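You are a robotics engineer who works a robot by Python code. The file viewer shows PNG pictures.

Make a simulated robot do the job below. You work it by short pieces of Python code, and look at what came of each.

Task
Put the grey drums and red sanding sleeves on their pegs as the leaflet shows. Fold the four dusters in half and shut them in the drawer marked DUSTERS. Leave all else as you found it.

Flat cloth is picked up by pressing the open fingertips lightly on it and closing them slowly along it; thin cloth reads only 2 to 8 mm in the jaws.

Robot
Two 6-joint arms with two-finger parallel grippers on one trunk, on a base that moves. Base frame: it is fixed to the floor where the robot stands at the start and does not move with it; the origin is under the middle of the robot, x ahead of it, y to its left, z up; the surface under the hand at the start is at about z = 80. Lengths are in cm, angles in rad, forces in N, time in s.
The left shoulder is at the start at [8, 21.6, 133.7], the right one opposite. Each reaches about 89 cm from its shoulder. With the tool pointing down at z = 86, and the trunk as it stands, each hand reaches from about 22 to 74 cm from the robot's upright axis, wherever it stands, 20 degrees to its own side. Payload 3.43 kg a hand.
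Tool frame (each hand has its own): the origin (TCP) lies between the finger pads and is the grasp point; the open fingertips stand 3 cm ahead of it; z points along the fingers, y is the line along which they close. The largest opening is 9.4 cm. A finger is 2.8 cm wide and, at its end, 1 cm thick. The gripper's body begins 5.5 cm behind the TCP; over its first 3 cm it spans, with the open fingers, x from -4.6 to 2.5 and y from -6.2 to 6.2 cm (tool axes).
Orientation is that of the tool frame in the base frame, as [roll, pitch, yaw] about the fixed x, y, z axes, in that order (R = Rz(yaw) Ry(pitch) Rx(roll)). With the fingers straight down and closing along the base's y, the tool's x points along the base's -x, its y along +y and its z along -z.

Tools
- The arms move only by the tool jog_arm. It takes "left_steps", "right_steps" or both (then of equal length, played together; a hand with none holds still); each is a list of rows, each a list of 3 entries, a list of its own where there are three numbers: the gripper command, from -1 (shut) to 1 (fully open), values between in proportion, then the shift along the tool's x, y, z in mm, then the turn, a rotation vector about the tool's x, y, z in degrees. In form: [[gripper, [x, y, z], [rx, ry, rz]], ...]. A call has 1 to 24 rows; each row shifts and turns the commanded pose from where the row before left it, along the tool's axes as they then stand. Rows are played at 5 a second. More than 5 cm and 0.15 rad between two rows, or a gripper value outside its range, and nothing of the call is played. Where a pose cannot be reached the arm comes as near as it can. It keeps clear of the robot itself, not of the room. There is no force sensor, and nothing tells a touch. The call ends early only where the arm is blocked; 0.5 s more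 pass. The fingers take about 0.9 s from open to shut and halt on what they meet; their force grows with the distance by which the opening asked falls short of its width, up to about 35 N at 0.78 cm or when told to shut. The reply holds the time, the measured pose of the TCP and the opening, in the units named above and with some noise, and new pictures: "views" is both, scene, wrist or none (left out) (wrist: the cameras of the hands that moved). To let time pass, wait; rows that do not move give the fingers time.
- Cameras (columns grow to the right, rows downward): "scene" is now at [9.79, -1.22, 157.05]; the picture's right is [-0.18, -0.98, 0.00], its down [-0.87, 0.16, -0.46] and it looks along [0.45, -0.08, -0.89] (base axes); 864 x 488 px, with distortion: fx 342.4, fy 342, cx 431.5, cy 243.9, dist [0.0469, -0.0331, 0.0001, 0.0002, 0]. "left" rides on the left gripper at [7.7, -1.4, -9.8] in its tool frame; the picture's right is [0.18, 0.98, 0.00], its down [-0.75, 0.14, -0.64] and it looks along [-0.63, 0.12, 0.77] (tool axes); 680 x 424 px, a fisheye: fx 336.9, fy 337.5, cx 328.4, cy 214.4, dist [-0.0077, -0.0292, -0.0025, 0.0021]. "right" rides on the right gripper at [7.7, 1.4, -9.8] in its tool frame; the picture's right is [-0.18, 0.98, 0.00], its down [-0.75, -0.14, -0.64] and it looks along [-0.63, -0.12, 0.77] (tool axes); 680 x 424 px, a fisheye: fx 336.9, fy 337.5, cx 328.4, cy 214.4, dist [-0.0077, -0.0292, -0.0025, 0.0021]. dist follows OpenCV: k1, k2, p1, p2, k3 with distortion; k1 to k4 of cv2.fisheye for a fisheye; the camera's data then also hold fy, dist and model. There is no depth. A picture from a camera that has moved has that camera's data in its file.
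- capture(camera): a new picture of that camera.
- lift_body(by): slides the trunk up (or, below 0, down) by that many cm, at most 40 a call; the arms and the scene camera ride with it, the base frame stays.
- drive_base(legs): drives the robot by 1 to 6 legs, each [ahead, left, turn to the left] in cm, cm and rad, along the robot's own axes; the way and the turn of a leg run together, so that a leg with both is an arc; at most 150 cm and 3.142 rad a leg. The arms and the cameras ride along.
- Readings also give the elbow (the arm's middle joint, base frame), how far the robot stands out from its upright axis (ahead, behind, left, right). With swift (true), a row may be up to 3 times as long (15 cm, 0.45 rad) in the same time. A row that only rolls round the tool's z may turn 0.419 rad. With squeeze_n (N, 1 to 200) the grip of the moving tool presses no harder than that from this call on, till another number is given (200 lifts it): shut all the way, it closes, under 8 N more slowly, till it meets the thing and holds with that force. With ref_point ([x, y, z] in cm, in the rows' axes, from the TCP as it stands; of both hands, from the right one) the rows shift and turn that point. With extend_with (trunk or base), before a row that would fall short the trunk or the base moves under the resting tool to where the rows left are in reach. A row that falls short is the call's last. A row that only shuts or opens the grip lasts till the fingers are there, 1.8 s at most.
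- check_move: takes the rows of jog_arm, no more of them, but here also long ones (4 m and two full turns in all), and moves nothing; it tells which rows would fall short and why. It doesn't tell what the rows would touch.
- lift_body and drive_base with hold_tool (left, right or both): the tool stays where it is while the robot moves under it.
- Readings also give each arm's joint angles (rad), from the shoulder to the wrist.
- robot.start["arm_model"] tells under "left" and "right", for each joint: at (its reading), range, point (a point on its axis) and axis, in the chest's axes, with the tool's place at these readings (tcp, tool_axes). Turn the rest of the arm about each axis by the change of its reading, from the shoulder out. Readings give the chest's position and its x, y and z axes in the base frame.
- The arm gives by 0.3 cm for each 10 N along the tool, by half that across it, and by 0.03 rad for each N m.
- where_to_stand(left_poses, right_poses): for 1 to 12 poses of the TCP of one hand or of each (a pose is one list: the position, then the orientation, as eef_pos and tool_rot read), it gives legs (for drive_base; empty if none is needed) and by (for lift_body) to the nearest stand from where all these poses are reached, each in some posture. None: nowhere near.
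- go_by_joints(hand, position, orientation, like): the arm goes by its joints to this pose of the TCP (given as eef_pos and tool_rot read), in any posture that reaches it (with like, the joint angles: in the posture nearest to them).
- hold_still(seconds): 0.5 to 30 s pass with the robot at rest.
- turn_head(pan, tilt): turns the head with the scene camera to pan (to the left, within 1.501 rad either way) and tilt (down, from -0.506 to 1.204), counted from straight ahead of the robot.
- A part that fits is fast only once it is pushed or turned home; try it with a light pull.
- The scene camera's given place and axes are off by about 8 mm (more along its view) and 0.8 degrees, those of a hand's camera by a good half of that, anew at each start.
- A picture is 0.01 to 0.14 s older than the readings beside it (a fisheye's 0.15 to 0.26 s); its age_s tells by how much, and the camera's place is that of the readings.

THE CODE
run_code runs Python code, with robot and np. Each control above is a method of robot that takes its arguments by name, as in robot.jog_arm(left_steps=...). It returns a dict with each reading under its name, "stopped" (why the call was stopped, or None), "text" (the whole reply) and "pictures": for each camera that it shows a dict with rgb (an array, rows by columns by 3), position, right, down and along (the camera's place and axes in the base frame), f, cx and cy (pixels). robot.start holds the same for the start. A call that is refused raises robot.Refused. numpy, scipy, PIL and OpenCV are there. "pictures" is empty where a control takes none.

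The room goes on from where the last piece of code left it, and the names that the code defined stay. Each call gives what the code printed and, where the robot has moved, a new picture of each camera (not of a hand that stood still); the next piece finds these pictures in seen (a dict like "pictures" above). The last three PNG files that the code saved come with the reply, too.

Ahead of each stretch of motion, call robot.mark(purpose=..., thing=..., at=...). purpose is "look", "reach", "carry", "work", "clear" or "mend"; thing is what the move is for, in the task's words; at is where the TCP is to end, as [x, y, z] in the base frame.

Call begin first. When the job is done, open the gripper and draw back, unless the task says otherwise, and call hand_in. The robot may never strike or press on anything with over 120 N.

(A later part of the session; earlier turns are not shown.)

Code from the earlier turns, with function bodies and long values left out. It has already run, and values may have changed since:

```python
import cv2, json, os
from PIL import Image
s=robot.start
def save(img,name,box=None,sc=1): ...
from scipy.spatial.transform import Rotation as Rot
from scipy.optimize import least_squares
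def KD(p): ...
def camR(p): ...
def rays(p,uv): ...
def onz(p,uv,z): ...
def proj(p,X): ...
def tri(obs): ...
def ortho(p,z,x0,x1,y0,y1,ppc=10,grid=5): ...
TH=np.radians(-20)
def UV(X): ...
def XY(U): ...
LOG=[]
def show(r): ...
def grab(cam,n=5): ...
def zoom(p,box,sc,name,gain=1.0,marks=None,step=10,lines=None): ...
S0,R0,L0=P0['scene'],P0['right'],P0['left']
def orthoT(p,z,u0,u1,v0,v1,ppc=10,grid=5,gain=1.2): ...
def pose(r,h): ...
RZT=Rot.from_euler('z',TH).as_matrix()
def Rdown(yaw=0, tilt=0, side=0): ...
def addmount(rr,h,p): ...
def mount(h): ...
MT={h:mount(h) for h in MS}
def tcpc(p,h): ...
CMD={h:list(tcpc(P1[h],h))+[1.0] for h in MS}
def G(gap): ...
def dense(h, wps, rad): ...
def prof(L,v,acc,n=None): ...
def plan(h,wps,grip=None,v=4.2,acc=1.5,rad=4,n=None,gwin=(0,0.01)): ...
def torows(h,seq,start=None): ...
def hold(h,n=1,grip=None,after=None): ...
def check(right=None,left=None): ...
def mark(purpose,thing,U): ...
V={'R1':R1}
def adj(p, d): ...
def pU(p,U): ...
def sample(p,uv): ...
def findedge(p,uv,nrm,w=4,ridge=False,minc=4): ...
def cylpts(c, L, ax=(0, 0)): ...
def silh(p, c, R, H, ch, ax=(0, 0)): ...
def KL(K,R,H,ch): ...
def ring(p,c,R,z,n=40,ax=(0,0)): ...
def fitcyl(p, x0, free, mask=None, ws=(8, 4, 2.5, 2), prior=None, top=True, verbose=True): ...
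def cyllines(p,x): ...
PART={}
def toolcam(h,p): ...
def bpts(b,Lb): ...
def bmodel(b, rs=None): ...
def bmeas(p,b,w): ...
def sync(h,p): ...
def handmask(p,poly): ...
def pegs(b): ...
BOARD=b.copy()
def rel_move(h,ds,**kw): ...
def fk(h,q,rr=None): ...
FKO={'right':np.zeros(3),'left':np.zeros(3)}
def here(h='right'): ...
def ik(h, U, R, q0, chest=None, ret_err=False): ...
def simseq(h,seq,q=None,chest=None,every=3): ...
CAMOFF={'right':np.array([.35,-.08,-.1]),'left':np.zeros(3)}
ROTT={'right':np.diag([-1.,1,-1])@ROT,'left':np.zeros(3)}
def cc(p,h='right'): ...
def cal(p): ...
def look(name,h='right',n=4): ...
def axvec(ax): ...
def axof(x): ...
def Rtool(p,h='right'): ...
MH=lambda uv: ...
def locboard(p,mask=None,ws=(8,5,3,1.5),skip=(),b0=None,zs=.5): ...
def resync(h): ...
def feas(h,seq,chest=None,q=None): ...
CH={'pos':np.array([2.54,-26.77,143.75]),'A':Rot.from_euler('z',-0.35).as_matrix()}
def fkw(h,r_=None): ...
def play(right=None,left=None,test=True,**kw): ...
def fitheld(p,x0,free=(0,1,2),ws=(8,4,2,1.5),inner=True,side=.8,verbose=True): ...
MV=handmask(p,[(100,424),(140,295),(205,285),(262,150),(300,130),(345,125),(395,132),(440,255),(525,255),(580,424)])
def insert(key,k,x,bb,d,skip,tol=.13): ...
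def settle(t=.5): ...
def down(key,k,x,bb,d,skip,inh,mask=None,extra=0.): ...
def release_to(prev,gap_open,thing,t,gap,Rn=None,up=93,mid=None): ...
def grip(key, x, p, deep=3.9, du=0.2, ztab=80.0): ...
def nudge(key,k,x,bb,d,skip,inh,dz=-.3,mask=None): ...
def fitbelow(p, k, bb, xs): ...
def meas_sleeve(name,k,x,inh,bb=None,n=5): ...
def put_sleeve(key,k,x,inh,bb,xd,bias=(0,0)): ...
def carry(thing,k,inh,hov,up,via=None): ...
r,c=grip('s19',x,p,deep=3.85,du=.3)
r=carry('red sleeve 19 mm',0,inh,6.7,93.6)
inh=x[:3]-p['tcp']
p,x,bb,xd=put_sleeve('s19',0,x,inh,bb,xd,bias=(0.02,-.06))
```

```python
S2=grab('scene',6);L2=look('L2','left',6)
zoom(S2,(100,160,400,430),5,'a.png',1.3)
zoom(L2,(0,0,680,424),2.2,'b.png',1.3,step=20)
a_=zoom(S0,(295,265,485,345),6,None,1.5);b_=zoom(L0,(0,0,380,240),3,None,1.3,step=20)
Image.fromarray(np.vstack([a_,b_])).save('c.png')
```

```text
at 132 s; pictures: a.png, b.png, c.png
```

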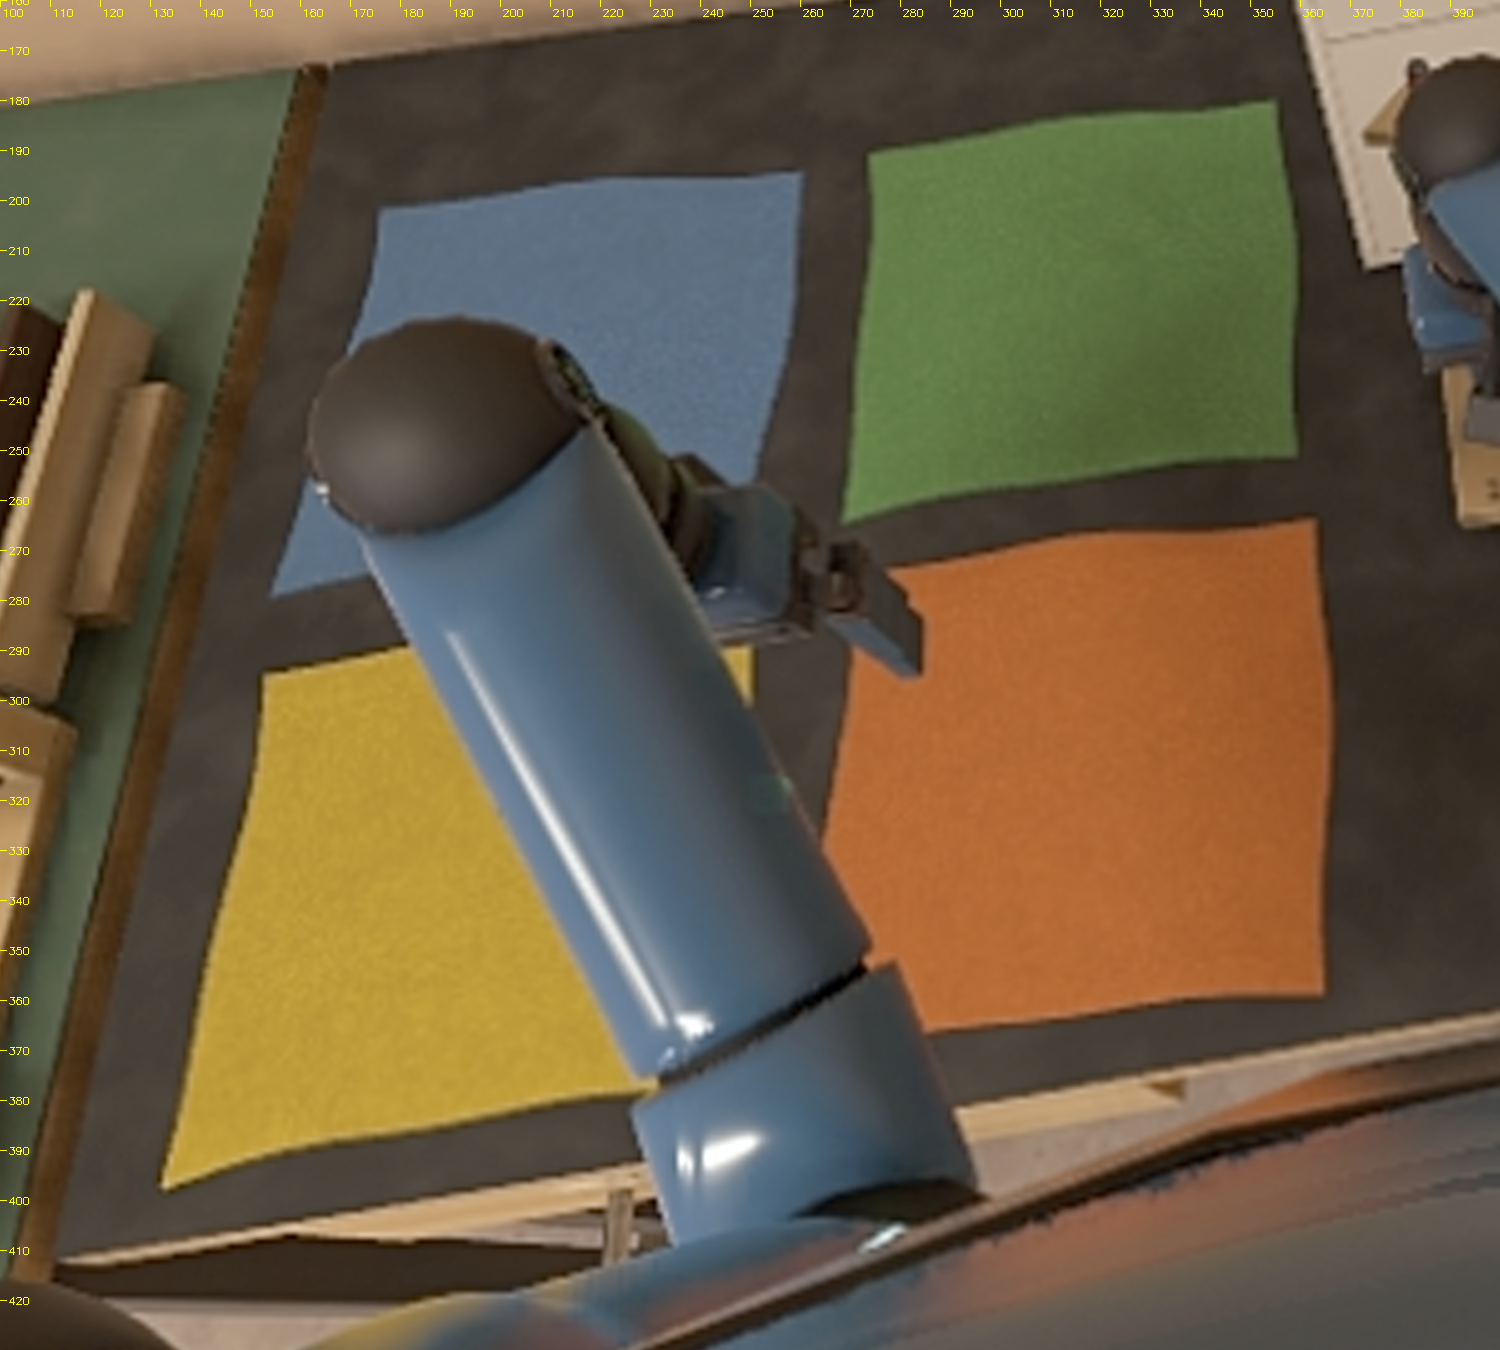

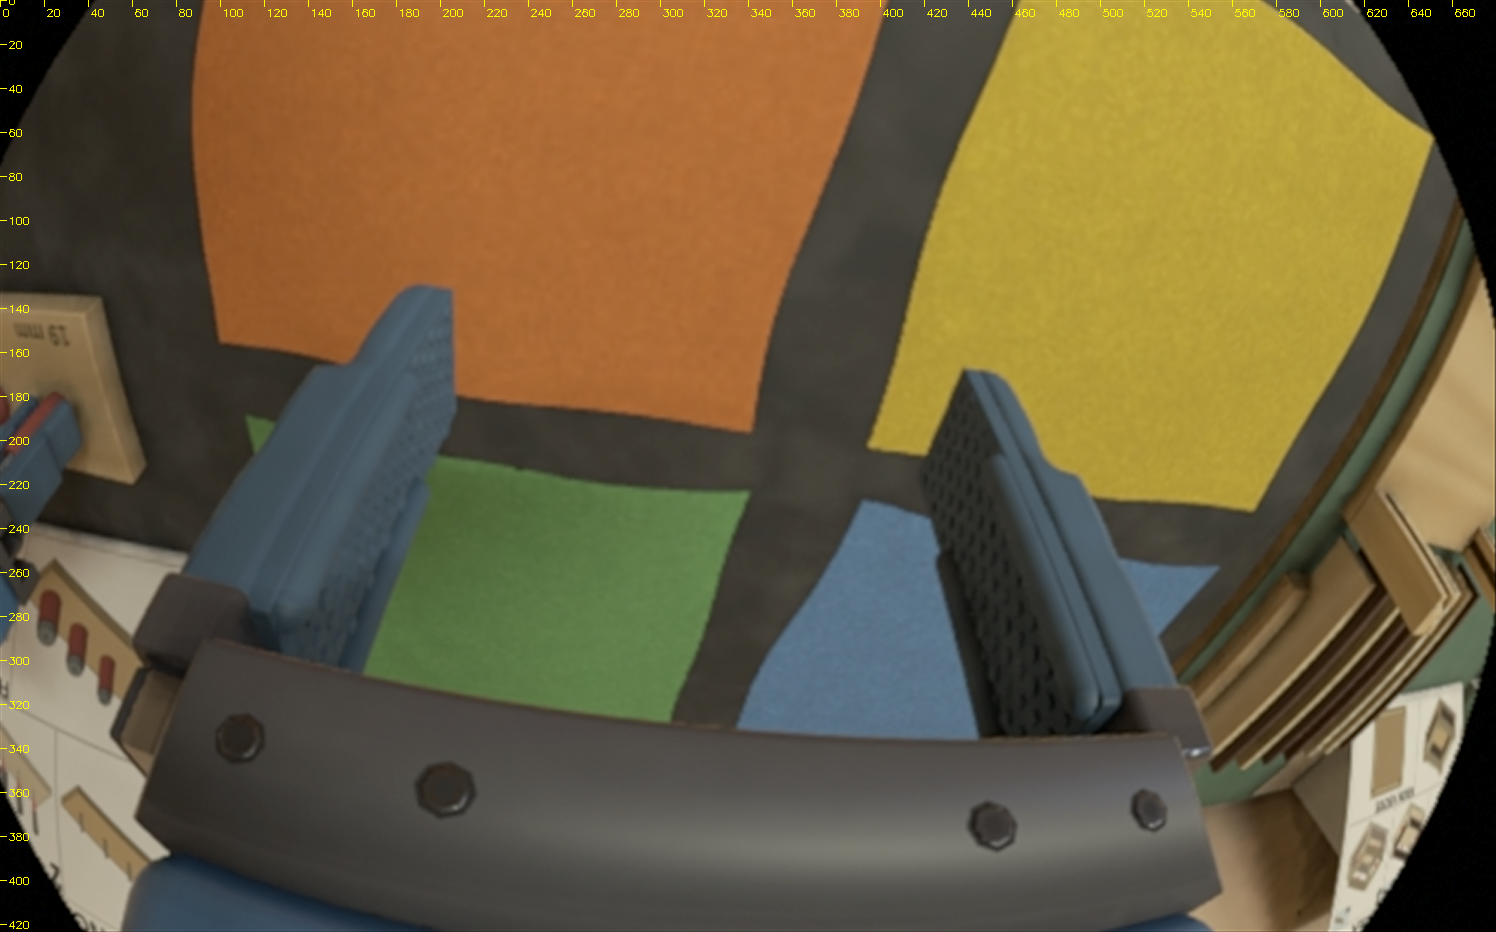

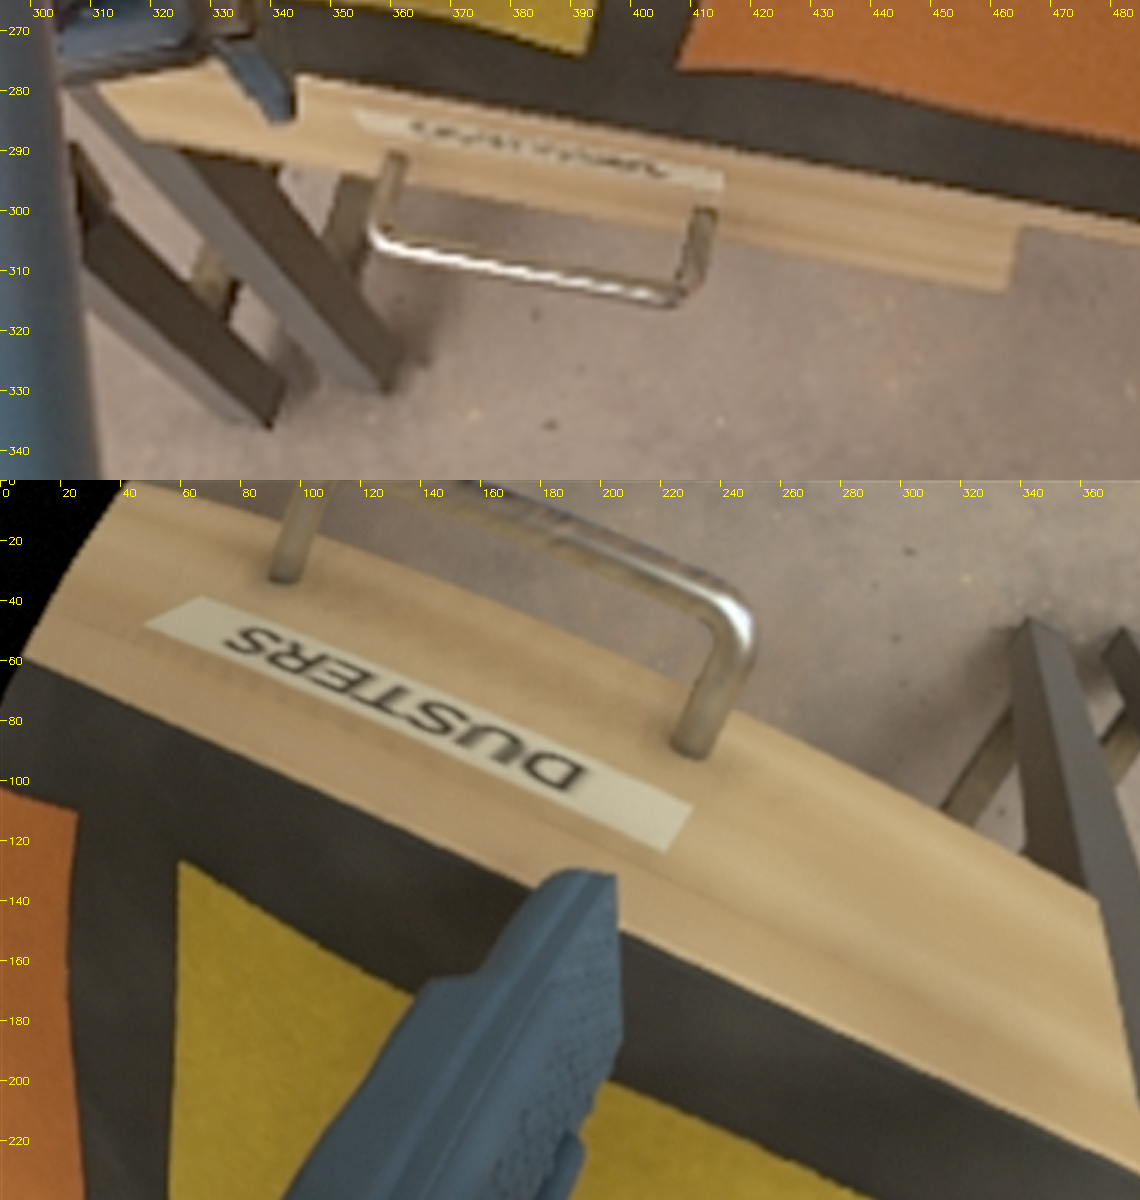

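```python
def camadj(p,d):
    # correction in the camera's own axes: shift cm, turn deg
    q=dict(p);R=camR(p);q['position']=p['position']+R@d[:3];q['right'],q['down'],q['along']=(R@Rot.from_rotvec(np.radians(d[3:6])).as_matrix()).T;return q
def baseadj(p,d):
    q=dict(p);Q=Rot.from_euler('z',np.radians(d[3])).as_matrix();q['position']=Q@p['position']+d[:3];q['right'],q['down'],q['along']=(Q@camR(p)).T;return q
OBS={'S2':dict(bFL=(176,201.8),bFR=(260.8,194.2),bNL=(154.2,279.8),gFL=(273.6,190.6),gFR=(355.4,180),gNL=(268,264.8),gNR=(359.6,251.4),oFR=(363,263.6),oNR=(364.8,359.2),yFL=(152.6,295),yNL=(132.2,398.2),dR=(337.4,380),dL=(158,407.2)),
'L2':dict(oFR=(99.5,156),oFL=(341.8,196.8),gNR=(111.8,188.6),gNL=(341,223.2),yFR=(394,203.6),yFL=(570.5,232.3),yNL=(651.8,61.8),bNR=(392.3,226.8),bNL=(554.5,257.3)),
'hs19':dict(oNR=(404.5,47.3),oNL=(654.5,75.5),oFL=(590,270),yFR=(616.4,261),bNR=(611.4,274)),
'ps19':dict(oFR=(493.7,26),gNR=(502,80.3)),
'S0':dict(yNR=(392.7,274.5),oNL=(407.8,276.8),lTL=(353.7,283.3),lBL=(354.5,286.2),lTR=(415.7,294),lBR=(415.3,296.8),pL=(361.2,291.2),pR=(412.5,300.3),hL=(358,305),hR=(408.7,314.7),dR=(462.8,313.5),dL=(318.8,288.2),
 bFL=(359.1,104.4),bFR=(435.4,117.4),bNL=(329.4,164.6),bNR=(413.1,181.4),gFL=(448.1,117.6),gNL=(432.6,182.1),yFL=(326.1,178.4),yFR=(413.4,189.6),oFL=(432.4,192.4),oNR=(512.1,297.4),
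 c19=(576.4,197.4),c26=(608.4,201.8),c38=(643.4,206.6),c51=(683.2,212)),
'L0':dict(yNR=(59.7,126.7),oNL=(26,110.7),lTL=(222.7,124),lBL=(231,108.7),lTR=(48,48),lBR=(67,38.7),pL=(230.3,89.3),pR=(94.7,31.7),hL=(245,45),dL=(366,140.3),yNL=(397,272)),
'S1':dict(c19=(404.4,239.7),c26=(432.6,235.4),c38=(462.3,231.1),c51=(495,226.7))}
OBS['S2'].update({k:(u+.9,v+.1) for k,(u,v) in OBS.pop('S1').items()})
L0c=dict(L0);t_,R_=fk('left',s['left_joint angles']);L0c['position']=np.array(s['chest position'])+t_+FKO['left']+camR(L0)@MT['left'][1].T@MT['left'][0]
CAM={'S2':S2,'L2':L2,'hs19':V['hs19'],'ps19':V['ps19'],'S0':S0,'L0':L0c}
names=sorted({k for o_ in OBS.values() for k in o_});FIX=dict(zip(('c19','c26','c38','c51'),pegs(BOARD)));names=[k for k in names if k not in FIX]
X0=[]
for k in names:
    c_=[c for c in OBS if k in OBS[c]][0];X0.append(UV(onz(CAM[c_],[OBS[c_][k]],80.2 if k[0] in 'bgoy' else 70)[0]))
tcl=toolcam('left',L0);FT=[((1.3,-4.71),(205,132.3)),((-1.3,-4.71),(207.3,186.4)),((1.3,4.71),(438.2,167.7)),((-1.3,4.71),(418.2,213.6))]
def cams(y): return {'S2':camadj(S2,y[:6]),'L2':camadj(L2,y[6:12]),'hs19':V['hs19'],'ps19':V['ps19'],'S0':baseadj(camadj(S0,y[:6]),y[12:16]),'L0':baseadj(camadj(L0c,y[6:12]),y[12:16])}
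def res(y):
    C=cams(y);Pn=dict(zip(names,y[16:].reshape(-1,3)));Pn.update(FIX);out=[]
    for c,o_ in OBS.items(): out.append((pU(C[c],np.array([Pn[k] for k in o_]))-np.array(list(o_.values()))).ravel()/(.5 if c[0]=='S' else 1.5))
    out.append([(Pn[k][2]-80.2)/.05 for k in names if k[0] in 'bgoy'])
    out.append([(Pn['hR'][2]-Pn['hL'][2])/.1,(Pn['pR'][2]-Pn['hL'][2])/.2,(Pn['pL'][2]-Pn['hL'][2])/.2,(Pn['dR'][2]-Pn['dL'][2])/.1])
    out.append((proj(camadj(tcl,y[6:12]),[[a+.25,b,2.8] for (a,b),_ in FT])-[uv for _,uv in FT]).ravel()/2)
    out+=[y[:3]/.9,y[3:6]/.7,y[6:9]/.5,y[9:12]/.4,y[12:16]/[.4,.4,.2,.3]]
    return np.concatenate(out)
o=least_squares(res,np.r_[np.zeros(16),np.ravel(X0)],loss='soft_l1');y=o.x
print(y[:6],y[6:12],y[12:16],np.sqrt(np.mean(o.fun**2)));LM=dict(zip(names,y[16:].reshape(-1,3)))
for k in names: print(k,LM[k])
SC=y[:6].copy();LC=y[6:12].copy()
CAMOFF['left']=MT['left'][1]@LC[:3];ROTT['left']=MT['left'][1]@LC[3:6];print(CAMOFF['left'],ROTT['left'])
print(UV(onz(cams(y)['L0'],[(10,60),(210,150),(378,230)],80)),UV(onz(cams(y)['S2'],[(110,412),(290,381.7),(399,362)],80)))
```

```text
[-0.63  0.43  0.09 -0.26 -0.8  -0.01] [ 0.52 -0.67  1.06 -0.03  0.05  0.14] [ 0.02  0.08  0.01 -0.15] 3.4618970841524015
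bFL [93.02 41.84 80.2 ]
bFR [91.39 16.97 80.2 ]
bNL [67.88 43.63 80.2 ]
bNR [66.31 18.97 80.2 ]
dL [36.22 40.85 65.92]
dR [35.71 -0.01 65.91]
gFL [92.01 13.14 80.2 ]
gFR [ 91.72 -11.92  80.2 ]
gNL [66.84 13.7  80.21]
gNR [ 66.68 -11.25  80.19]
hL [31.92 27.06 70.84]
hR [31.62 13.74 70.84]
lBL [35.56 28.4  74.21]
lBR [35.61 12.66 73.69]
lTL [35.89 28.39 75.86]
lTR [35.67 12.45 75.97]
oFL [63.53 13.08 80.2 ]
oFR [ 62.6  -11.89  80.2 ]
oNL [38.26 14.63 80.19]
oNR [ 37.13 -10.31  80.2 ]
pL [35.69 27.41 70.81]
pR [35.52 13.58 70.78]
yFL [63.29 43.16 80.2 ]
yFR [63.5  18.31 80.2 ]
yNL [38.05 43.19 80.2 ]
yNR [38.2  18.36 80.2 ]
[-0.06  0.54  1.24] [-0.13 -0.01  0.08]
[[35.26 11.73 80.  ]
 [35.39 28.62 80.  ]
 [35.58 39.73 80.  ]] [[ 35.86  47.9   80.  ]
 [ 35.28   7.4   80.  ]
 [ 35.06 -18.35  80.  ]]
at 132 s; pictures: none, as the robot has not moved
```

```python
C=cams(y);Pn=dict(LM);Pn.update(FIX)
for c,o_ in OBS.items():
    e=pU(C[c],np.array([Pn[k] for k in o_]))-np.array(list(o_.values()));print(c,{k:e[i].round(1).tolist() for i,k in enumerate(o_)})
print(o.fun[-24:])
for r_ in LOG[-3:]: print(UV(r_['left_eef_pos']),UV(fkw('left',r_)[0]))
print(UV(L0c['position']),UV(L0['position']),UV(L2['position']),UV(grab('left',1)['position']))
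```

```text
S2 {'bFL': [0.1, -0.0], 'bFR': [-0.1, 0.0], 'bNL': [-0.2, -0.4], 'gFL': [0.0, 0.2], 'gFR': [-0.0, 0.0], 'gNL': [0.4, -0.2], 'gNR': [-0.1, -0.8], 'oFR': [-0.0, -0.4], 'oNR': [-0.0, -0.0], 'yFL': [0.0, 0.2], 'yNL': [-0.1, 0.0], 'dR': [-0.3, -0.0], 'dL': [23.2, 0.4], 'c19': [-0.3, 0.1], 'c26': [-0.2, 0.4], 'c38': [-0.0, 0.4], 'c51': [0.2, 0.0]}
L2 {'oFR': [0.2, 0.5], 'oFL': [0.4, -0.8], 'gNR': [-0.4, 0.7], 'gNL': [0.4, 0.0], 'yFR': [1.3, 0.2], 'yFL': [-0.7, -0.3], 'yNL': [-0.5, -0.4], 'bNR': [0.7, -0.6], 'bNL': [-0.4, -0.2]}
hs19 {'oNR': [1.1, 0.8], 'oNL': [1.9, 0.1], 'oFL': [-0.4, 0.3], 'yFR': [-0.8, 0.5], 'bNR': [-0.4, 0.2]}
ps19 {'oFR': [-0.0, -1.2], 'gNR': [0.1, -2.5]}
S0 {'yNR': [0.0, -0.2], 'oNL': [0.1, -0.3], 'lTL': [-0.1, -0.2], 'lBL': [0.1, 0.4], 'lTR': [-0.0, -0.1], 'lBR': [0.0, 0.1], 'pL': [-0.1, -0.0], 'pR': [-0.1, -0.0], 'hL': [0.5, 0.1], 'hR': [-0.0, 0.0], 'dR': [0.3, 0.0], 'dL': [-0.4, -0.5], 'bFL': [-0.1, -0.0], 'bFR': [0.1, 0.0], 'bNL': [0.0, 0.6], 'bNR': [0.1, -0.1], 'gFL': [0.0, -0.2], 'gNL': [-0.3, 0.2], 'yFL': [-0.1, -0.2], 'yFR': [0.2, 0.2], 'oFL': [0.0, -0.2], 'oNR': [0.3, 0.6], 'c19': [-0.6, -0.3], 'c26': [-0.2, -0.1], 'c38': [-0.0, 0.0], 'c51': [0.2, 0.4]}
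L0 {'yNR': [0.2, -0.5], 'oNL': [0.1, -0.9], 'lTL': [-0.0, -0.6], 'lBL': [-0.0, 0.9], 'lTR': [0.0, -0.2], 'lBR': [-0.0, 0.4], 'pL': [-0.3, -0.1], 'pR': [-0.5, -0.1], 'hL': [1.0, 0.4], 'dL': [0.2, 0.5], 'yNL': [-0.3, 0.1]}
[ 0.17 -0.43 -0.39 -0.45 -0.11  0.46 -0.45  1.3  -0.7   0.48  0.11 -0.38 -1.14 -0.02  1.04 -1.34  2.11 -0.08  0.12  0.36  0.05  0.21  0.06 -0.5 ]
[52.71  9.35 96.74] [52.93  9.35 96.79]
[52.71  9.35 96.74] [52.93  9.35 96.79]
[52.72  9.36 96.73] [52.93  9.35 96.79]
[25.04 29.31 96.6 ] [25.08 29.3  96.46] [ 45.2    7.78 106.59] [ 45.12   7.79 106.44]
at 132 s; pictures: none, as the robot has not moved
```

```python
def view(p,yaw,pitch,fov=70,W=700,H=700):
    R=Rot.from_euler('zy',[0,0]).as_matrix()
    f=W/2/np.tan(np.radians(fov/2));a,b=np.meshgrid((np.arange(W)-W/2)/f,(np.arange(H)-H/2)/f)
    Q=RZT@Rot.from_euler('ZY',[yaw,pitch],degrees=True).as_matrix()
    d=np.stack([np.ones_like(a),-a,-b],-1).reshape(-1,3)@Q.T
    uv=proj(p,p['position']+d*100).astype(np.float32).reshape(H,W,2)
    return cv2.remap(p['rgb'],uv[...,0],uv[...,1],cv2.INTER_CUBIC)
ims=[]
for k in('m38g','p38b'):
    p=V[k];ls=[pU(p,[[11.6+R_*np.cos(t),-24.3+R_*np.sin(t),z] for t in np.linspace(-2,2,40)]) for R_ in(10,) for z in(30,50,70)]
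    ims.append(zoom(p,(480,0,680,424),3,None,1.6,step=20,lines=ls))
p=V['h26'];ims.append(np.zeros((1272,600,3),np.uint8));ims[-1][:600]=cv2.resize(zoom(V['hs19'],(100,0,400,100),2,None,1.6,step=20),(600,600))
Image.fromarray(np.hstack(ims)).save('a.png')
import glob;print(sorted(glob.glob('pics/*'))[-8:])
```

```text
['pics/370_left.json', 'pics/370_left.png', 'pics/371_left.json', 'pics/371_left.png', 'pics/372_left.json', 'pics/372_left.png', 'pics/373_left.json', 'pics/373_left.png']
at 132 s; pictures: a.png
```

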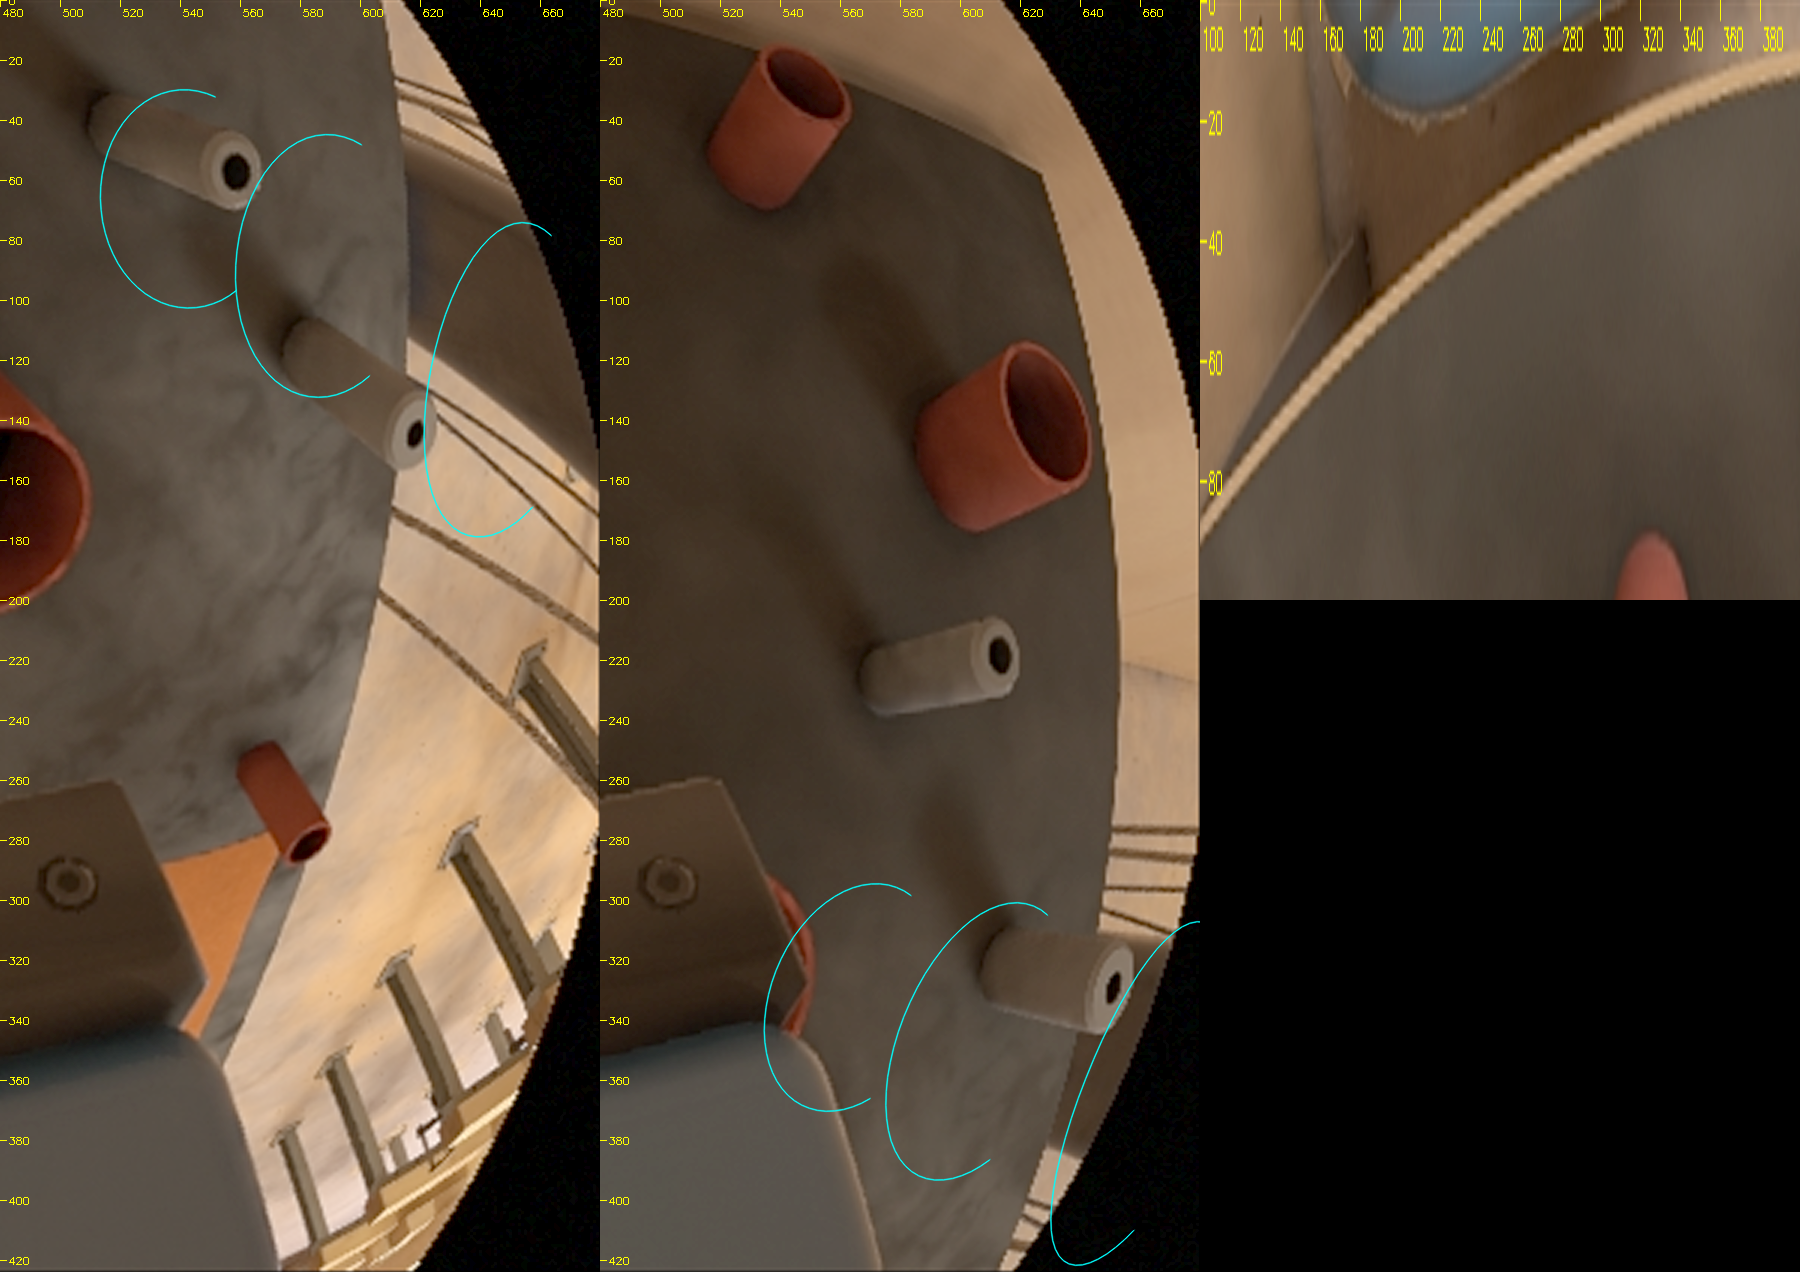

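```python
def az(p,uvs):
    d=UV(rays(p,uvs));return UV(p['position']),np.degrees(np.arctan2(d[:,1],d[:,0]))%360
for k,uv in(('m38g',[(620,44),(650,62),(616,112),(660,152)]),('p38b',[(668,311),(630,383)])):
    o_,a_=az(V[k],uv);print(o_,a_,[round(o_[1]+(11.6-o_[0])*np.tan(np.radians(t))+24.3,1) for t in a_])
def Rh(yaw,fwd=0,left=0):
    # fingers down, turned by yaw; then leaned so that they point ahead (fwd) and to the left (left), degrees, bench axes
    return RZT@Rot.from_euler('y',-np.radians(fwd)).as_matrix()@Rot.from_euler('x',np.radians(left)).as_matrix()@RZT.T@Rdown(yaw)
def probe(h,poses):
    seq=[[XY(U),R,CMD[h][2]] for U,R in poses]
    try: print(robot.check_move(**{h+'_steps':torows(h,seq)})['text'])
    except Exception as e: print(e)
B=np.array([11.6,-24.3,7.6])
for du in(26,22,18,13):
  for dv,lf in((4.4,0),(9,-25)):
    print(du,dv,lf,end=': ');probe('left',[([48,0,95],Rh(-90,30,lf)),(B+[36,dv,72],Rh(-90,30,lf)),(B+[du,dv,72],Rh(-90,30,lf))])
```

```text
[ 61.05 -48.69 105.89] [166.74 165.8  152.18 150.94] [np.float64(-12.7), np.float64(-11.9), np.float64(1.7), np.float64(3.1)]
[ 64.5  -38.42 105.2 ] [174.69 160.12] [np.float64(-9.2), np.float64(5.0)]
26 4.4 0: left hand would fall short: row 3 (row 3: the arm would meet the robot's body; short by 1.4 cm and 0.0 rad; no clear posture reaches the last pose from here; it does with the base -7.1 cm ahead and 7.1 to the left; it does with the tool turned by [0.087, 0.244, 0.0] rad about the base axes; with extend_with the robot looks for a place from which the rows are in reach)
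26 9 -25: left hand would fall short: row 1, 2, 3 (row 1: the arm would meet the robot's body; short by 2.5 cm and 0.419 rad; another posture of the arm reaches the last pose; with extend_with the robot looks for a place from which the rows are in reach)
22 4.4 0: left hand would fall short: row 3 (row 3: the arm would meet the robot's body; short by 5.4 cm and 0.0 rad; no clear posture reaches the last pose from here; it does with the base -10.0 cm ahead and 0.0 to the left; it does with the tool turned by [-0.087, 0.227, -0.087] rad about the base axes; with extend_with the robot looks for a place from which the rows are in reach)
22 9 -25: left hand would fall short: row 1, 2, 3 (row 1: the arm would meet the robot's body; short by 2.5 cm and 0.419 rad; another posture of the arm reaches the last pose; with extend_with the robot looks for a place from which the rows are in reach)
18 4.4 0: left hand would fall short: row 3 (row 3: the arm would meet the robot's body; short by 9.4 cm and 0.0 rad; no clear posture reaches the last pose from here; it does with the base -10.0 cm ahead and 0.0 to the left; it does with the tool turned by [0.175, 0.489, 0.0] rad about the base axes; with extend_with the robot looks for a place from which the rows are in reach)
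18 9 -25: left hand would fall short: row 1, 2, 3 (row 1: the arm would meet the robot's body; short by 2.5 cm and 0.419 rad; no clear posture reaches the last pose from here; it does with the base -7.1 cm ahead and 7.1 to the left; it does with the tool turned by [0.14, 0.209, -0.105] rad about the base axes; with extend_with the robot looks for a place from which the rows are in reach)
13 4.4 0: left hand would fall short: row 3 (row 3: the arm would meet the robot's body; short by 14.4 cm and 0.0 rad; no clear posture reaches the last pose from here; it does with the base -20.0 cm ahead and 0.0 to the left; with extend_with the robot looks for a place from which the rows are in reach)
13 9 -25: left hand would fall short: row 1, 2, 3 (row 1: the arm would meet the robot's body; short by 2.5 cm and 0.419 rad; no clear posture reaches the last pose from here; it does with the base -10.0 cm ahead and 0.0 to the left; with extend_with the robot looks for a place from which the rows are in reach)
at 132 s; pictures: scene
```

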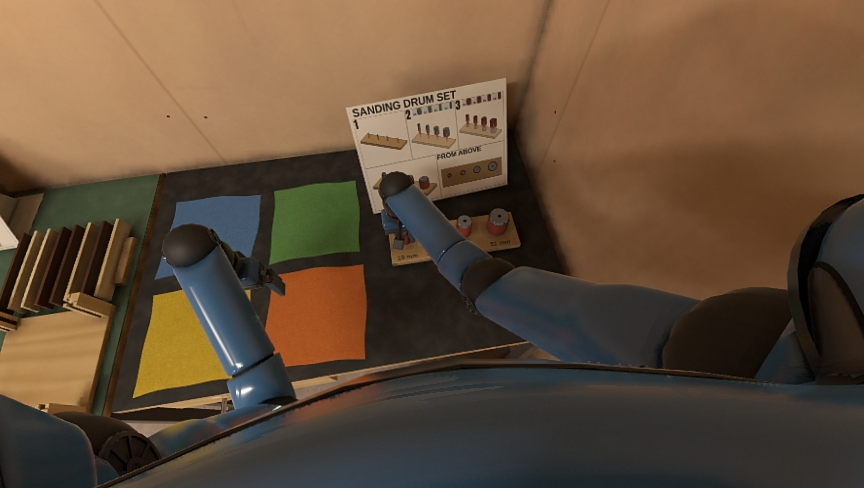

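```python
resync_l=UV(fkw('left')[0])-UV(CMD['left'][0]);print('left fk-cmd',resync_l)
c0=UV(CMD['right'][0])
sr_test=None
mark('clear','red sleeve 19 mm',[c0[0],c0[1],94])
play(hold('right',1,G(4.0)),quiet=True)
sr=plan('right',[([c0[0],c0[1],95.5],Rdown()),([66.7,-50.3,96.2],Rdown(90))],G(5.0),rad=2.5,gwin=(.3,.6),v=4.6)
sl=plan('left',[([51.5,-3.9,95],Rh(-90,22))],G(3.6),n=len(sr),gwin=(.1,.6))
print(len(sr),feas('right',sr),feas('left',sl))
print(robot.check_move(right_steps=torows('right',sr),left_steps=torows('left',sl))['text'])
mark('reach','drawer marked DUSTERS',[31.3,20.4,71.8])
r=play(sr,sl)
S3=grab('scene',4);p=look('done',n=3)
zoom(S3,(370,180,540,280),8,'a.png',1.3);
```

```text
left fk-cmd [-0.07  0.35  0.19]
17 [] []
every row is in reach
t=136.3 right at [ 66.64 -50.13  95.98] cmd [ 66.7 -50.3  96.2] rot err [-0.03  0.41 -0.29] gap 4.98 q [0.086, 0.354, 0.0, 1.506, -0.005, -1.868, -1.655]
t=136.3 left at [51.43 -3.76 95.29] cmd [51.5 -3.9 95. ] rot err [-0.1  -0.12  0.19] gap 3.59 q [-0.035, -0.304, 0.0, 2.185, -0.014, -1.496, -1.532]
at 136 s; pictures: scene, right, left, a.png
```

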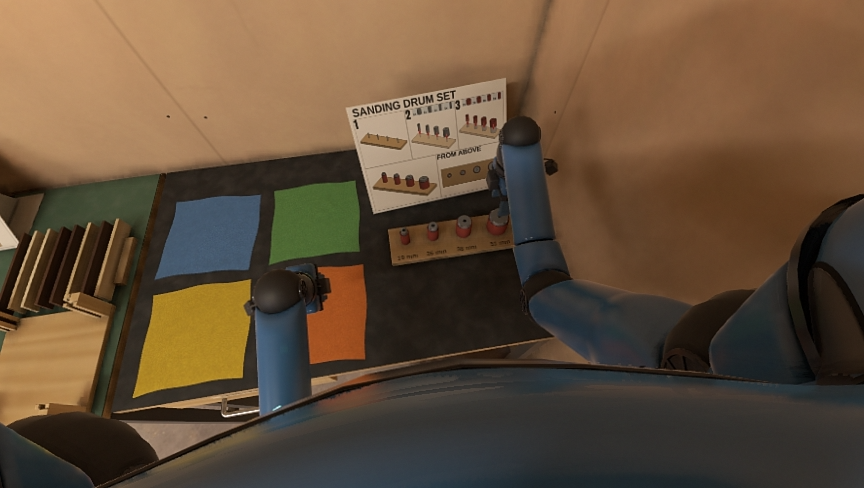

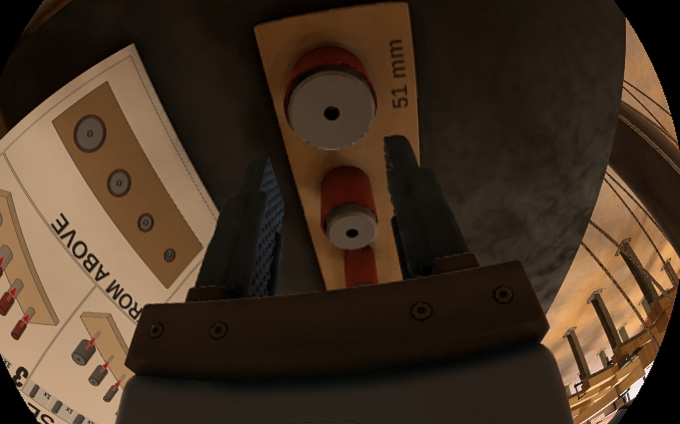

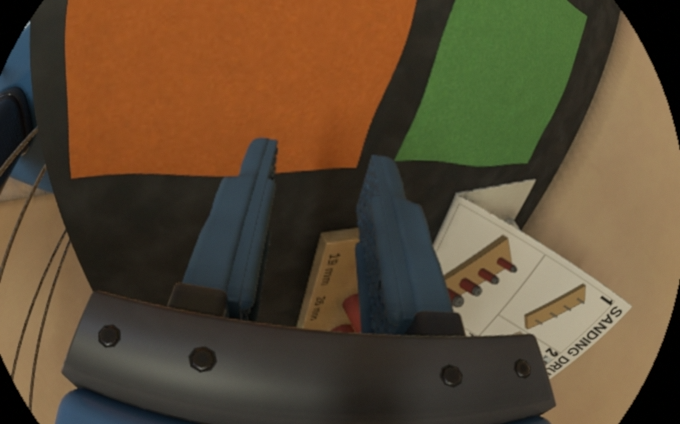

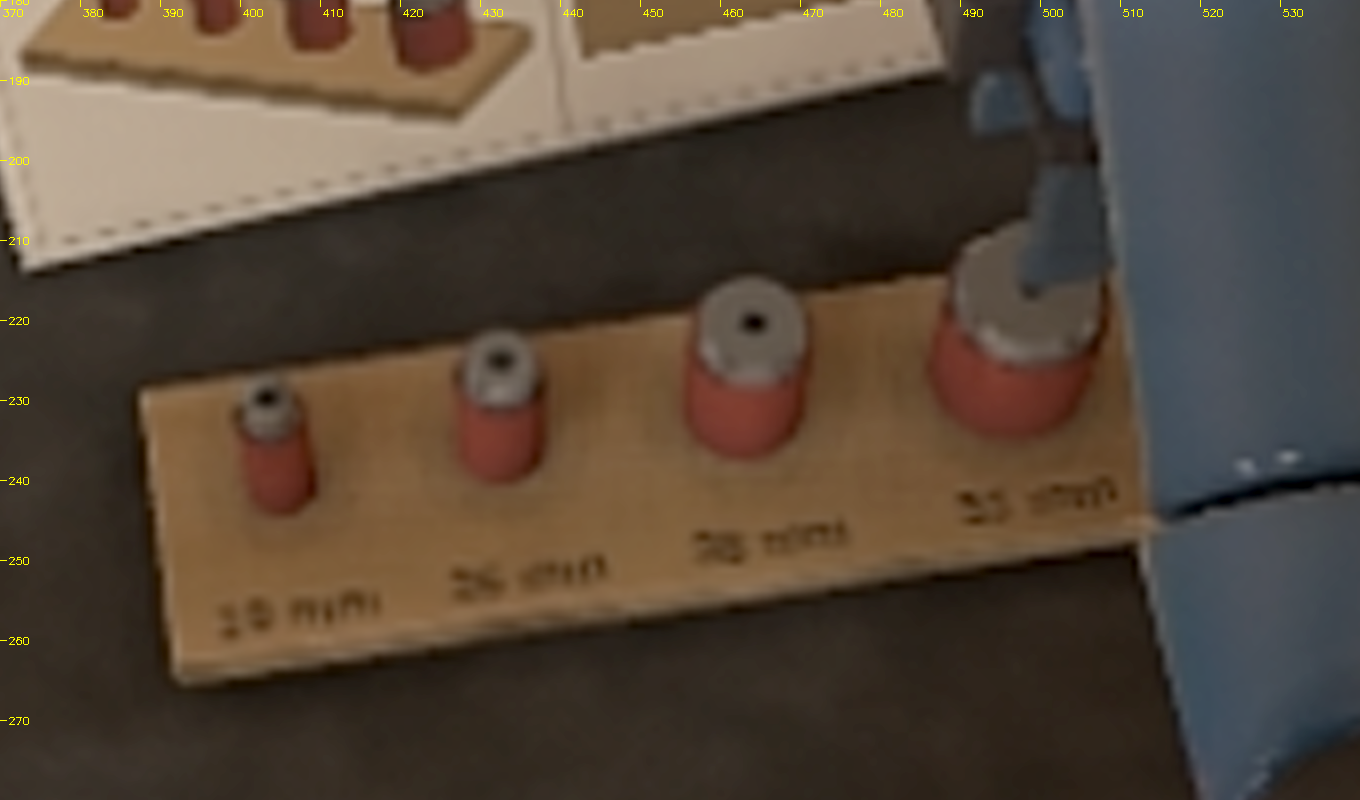

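```python
pl=look('ld','left',3)
a_=orthoT(V['done'],0,-160,60,-100,160,3,20,1.4);b_=orthoT(pl,0,-160,60,-100,160,3,20,1.4)
Image.fromarray(np.hstack([a_,b_])).save('a.png')
```

```text
at 136 s; pictures: a.png
```

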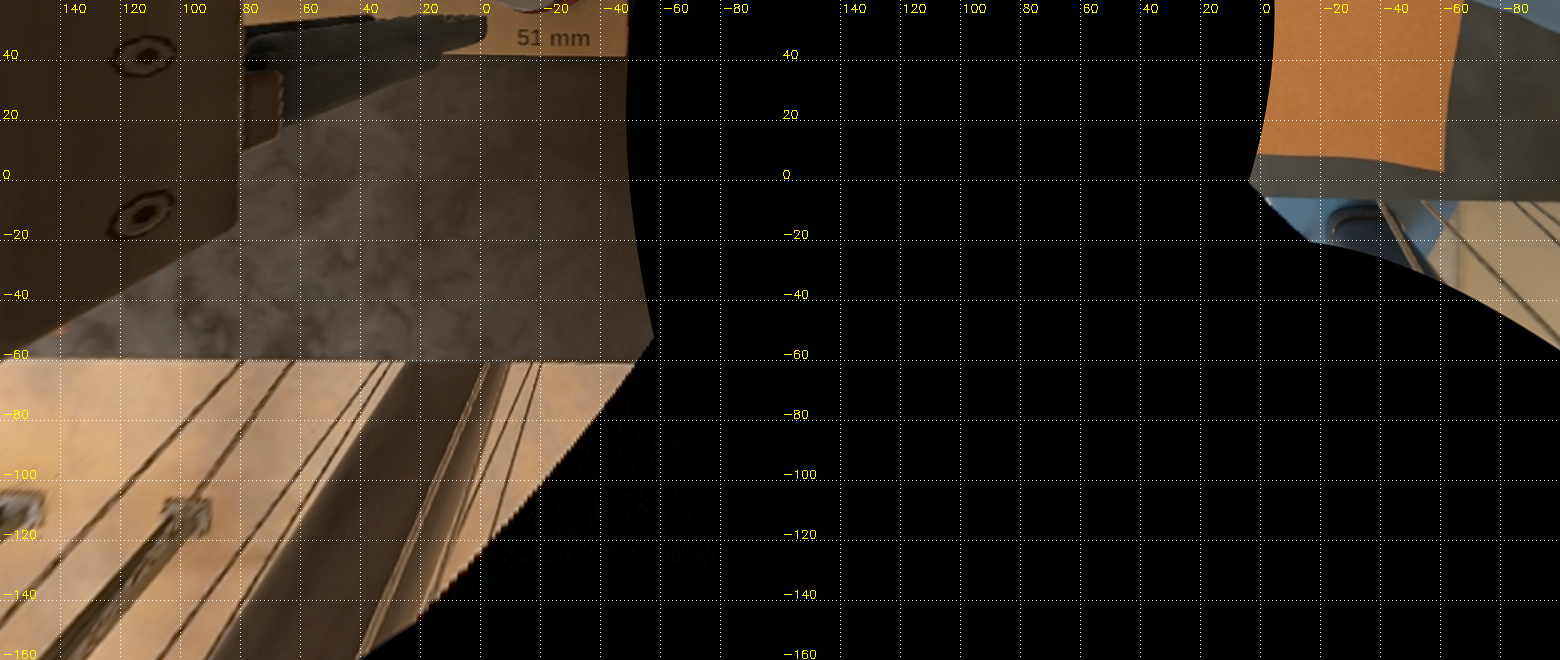

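```python
def moved(r):
    # after a base or trunk move: carry the aimed poses along and take the new chest place
    old=(CH['pos'].copy(),CH['A'].copy())
    A=np.array(r['chest axes'],float).T;CH['A']=Rot.from_euler('z',np.arctan2(A[1,0],A[0,0])).as_matrix();CH['pos']=np.array(r['chest position'],float)
    for h in CMD:
        Q=CH['A']@old[1].T;CMD[h][0]=CH['pos']+Q@(CMD[h][0]-old[0]);CMD[h][1]=Q@CMD[h][1]
    print('chest',UV(CH['pos']),np.degrees(np.arctan2(A[1,0],A[0,0])-TH).round(2),{h:(UV(CMD[h][0]).round(2).tolist(),here(h).round(2).tolist()) for h in CMD})
def scene(n=5): return camadj(grab('scene',n),SC)
r=robot.drive_base(legs=[[-24.6,24.8,0]]);LOG.append(r);print(r['stopped'])
r=settle();moved(r)
S4=scene();pl=look('lA','left',4)
pts=np.array([LM[k] for k in LM])
zoom(S4,(150,100,560,380),3.6,'a.png',1.3,marks=pU(S4,pts),step=20)
zoom(pl,(0,0,680,424),2.2,'b.png',1.3,marks=pU(pl,pts),step=20);
```

```text
None
chest [-12.73   0.75 143.71] -0.51 {'right': ([42.22, -25.7, 96.16], [42.23, -25.35, 96.13]), 'left': ([27.39, 20.82, 94.96], [27.29, 21.1, 95.26])}
at 140 s; pictures: scene, right, left, a.png, b.png
```

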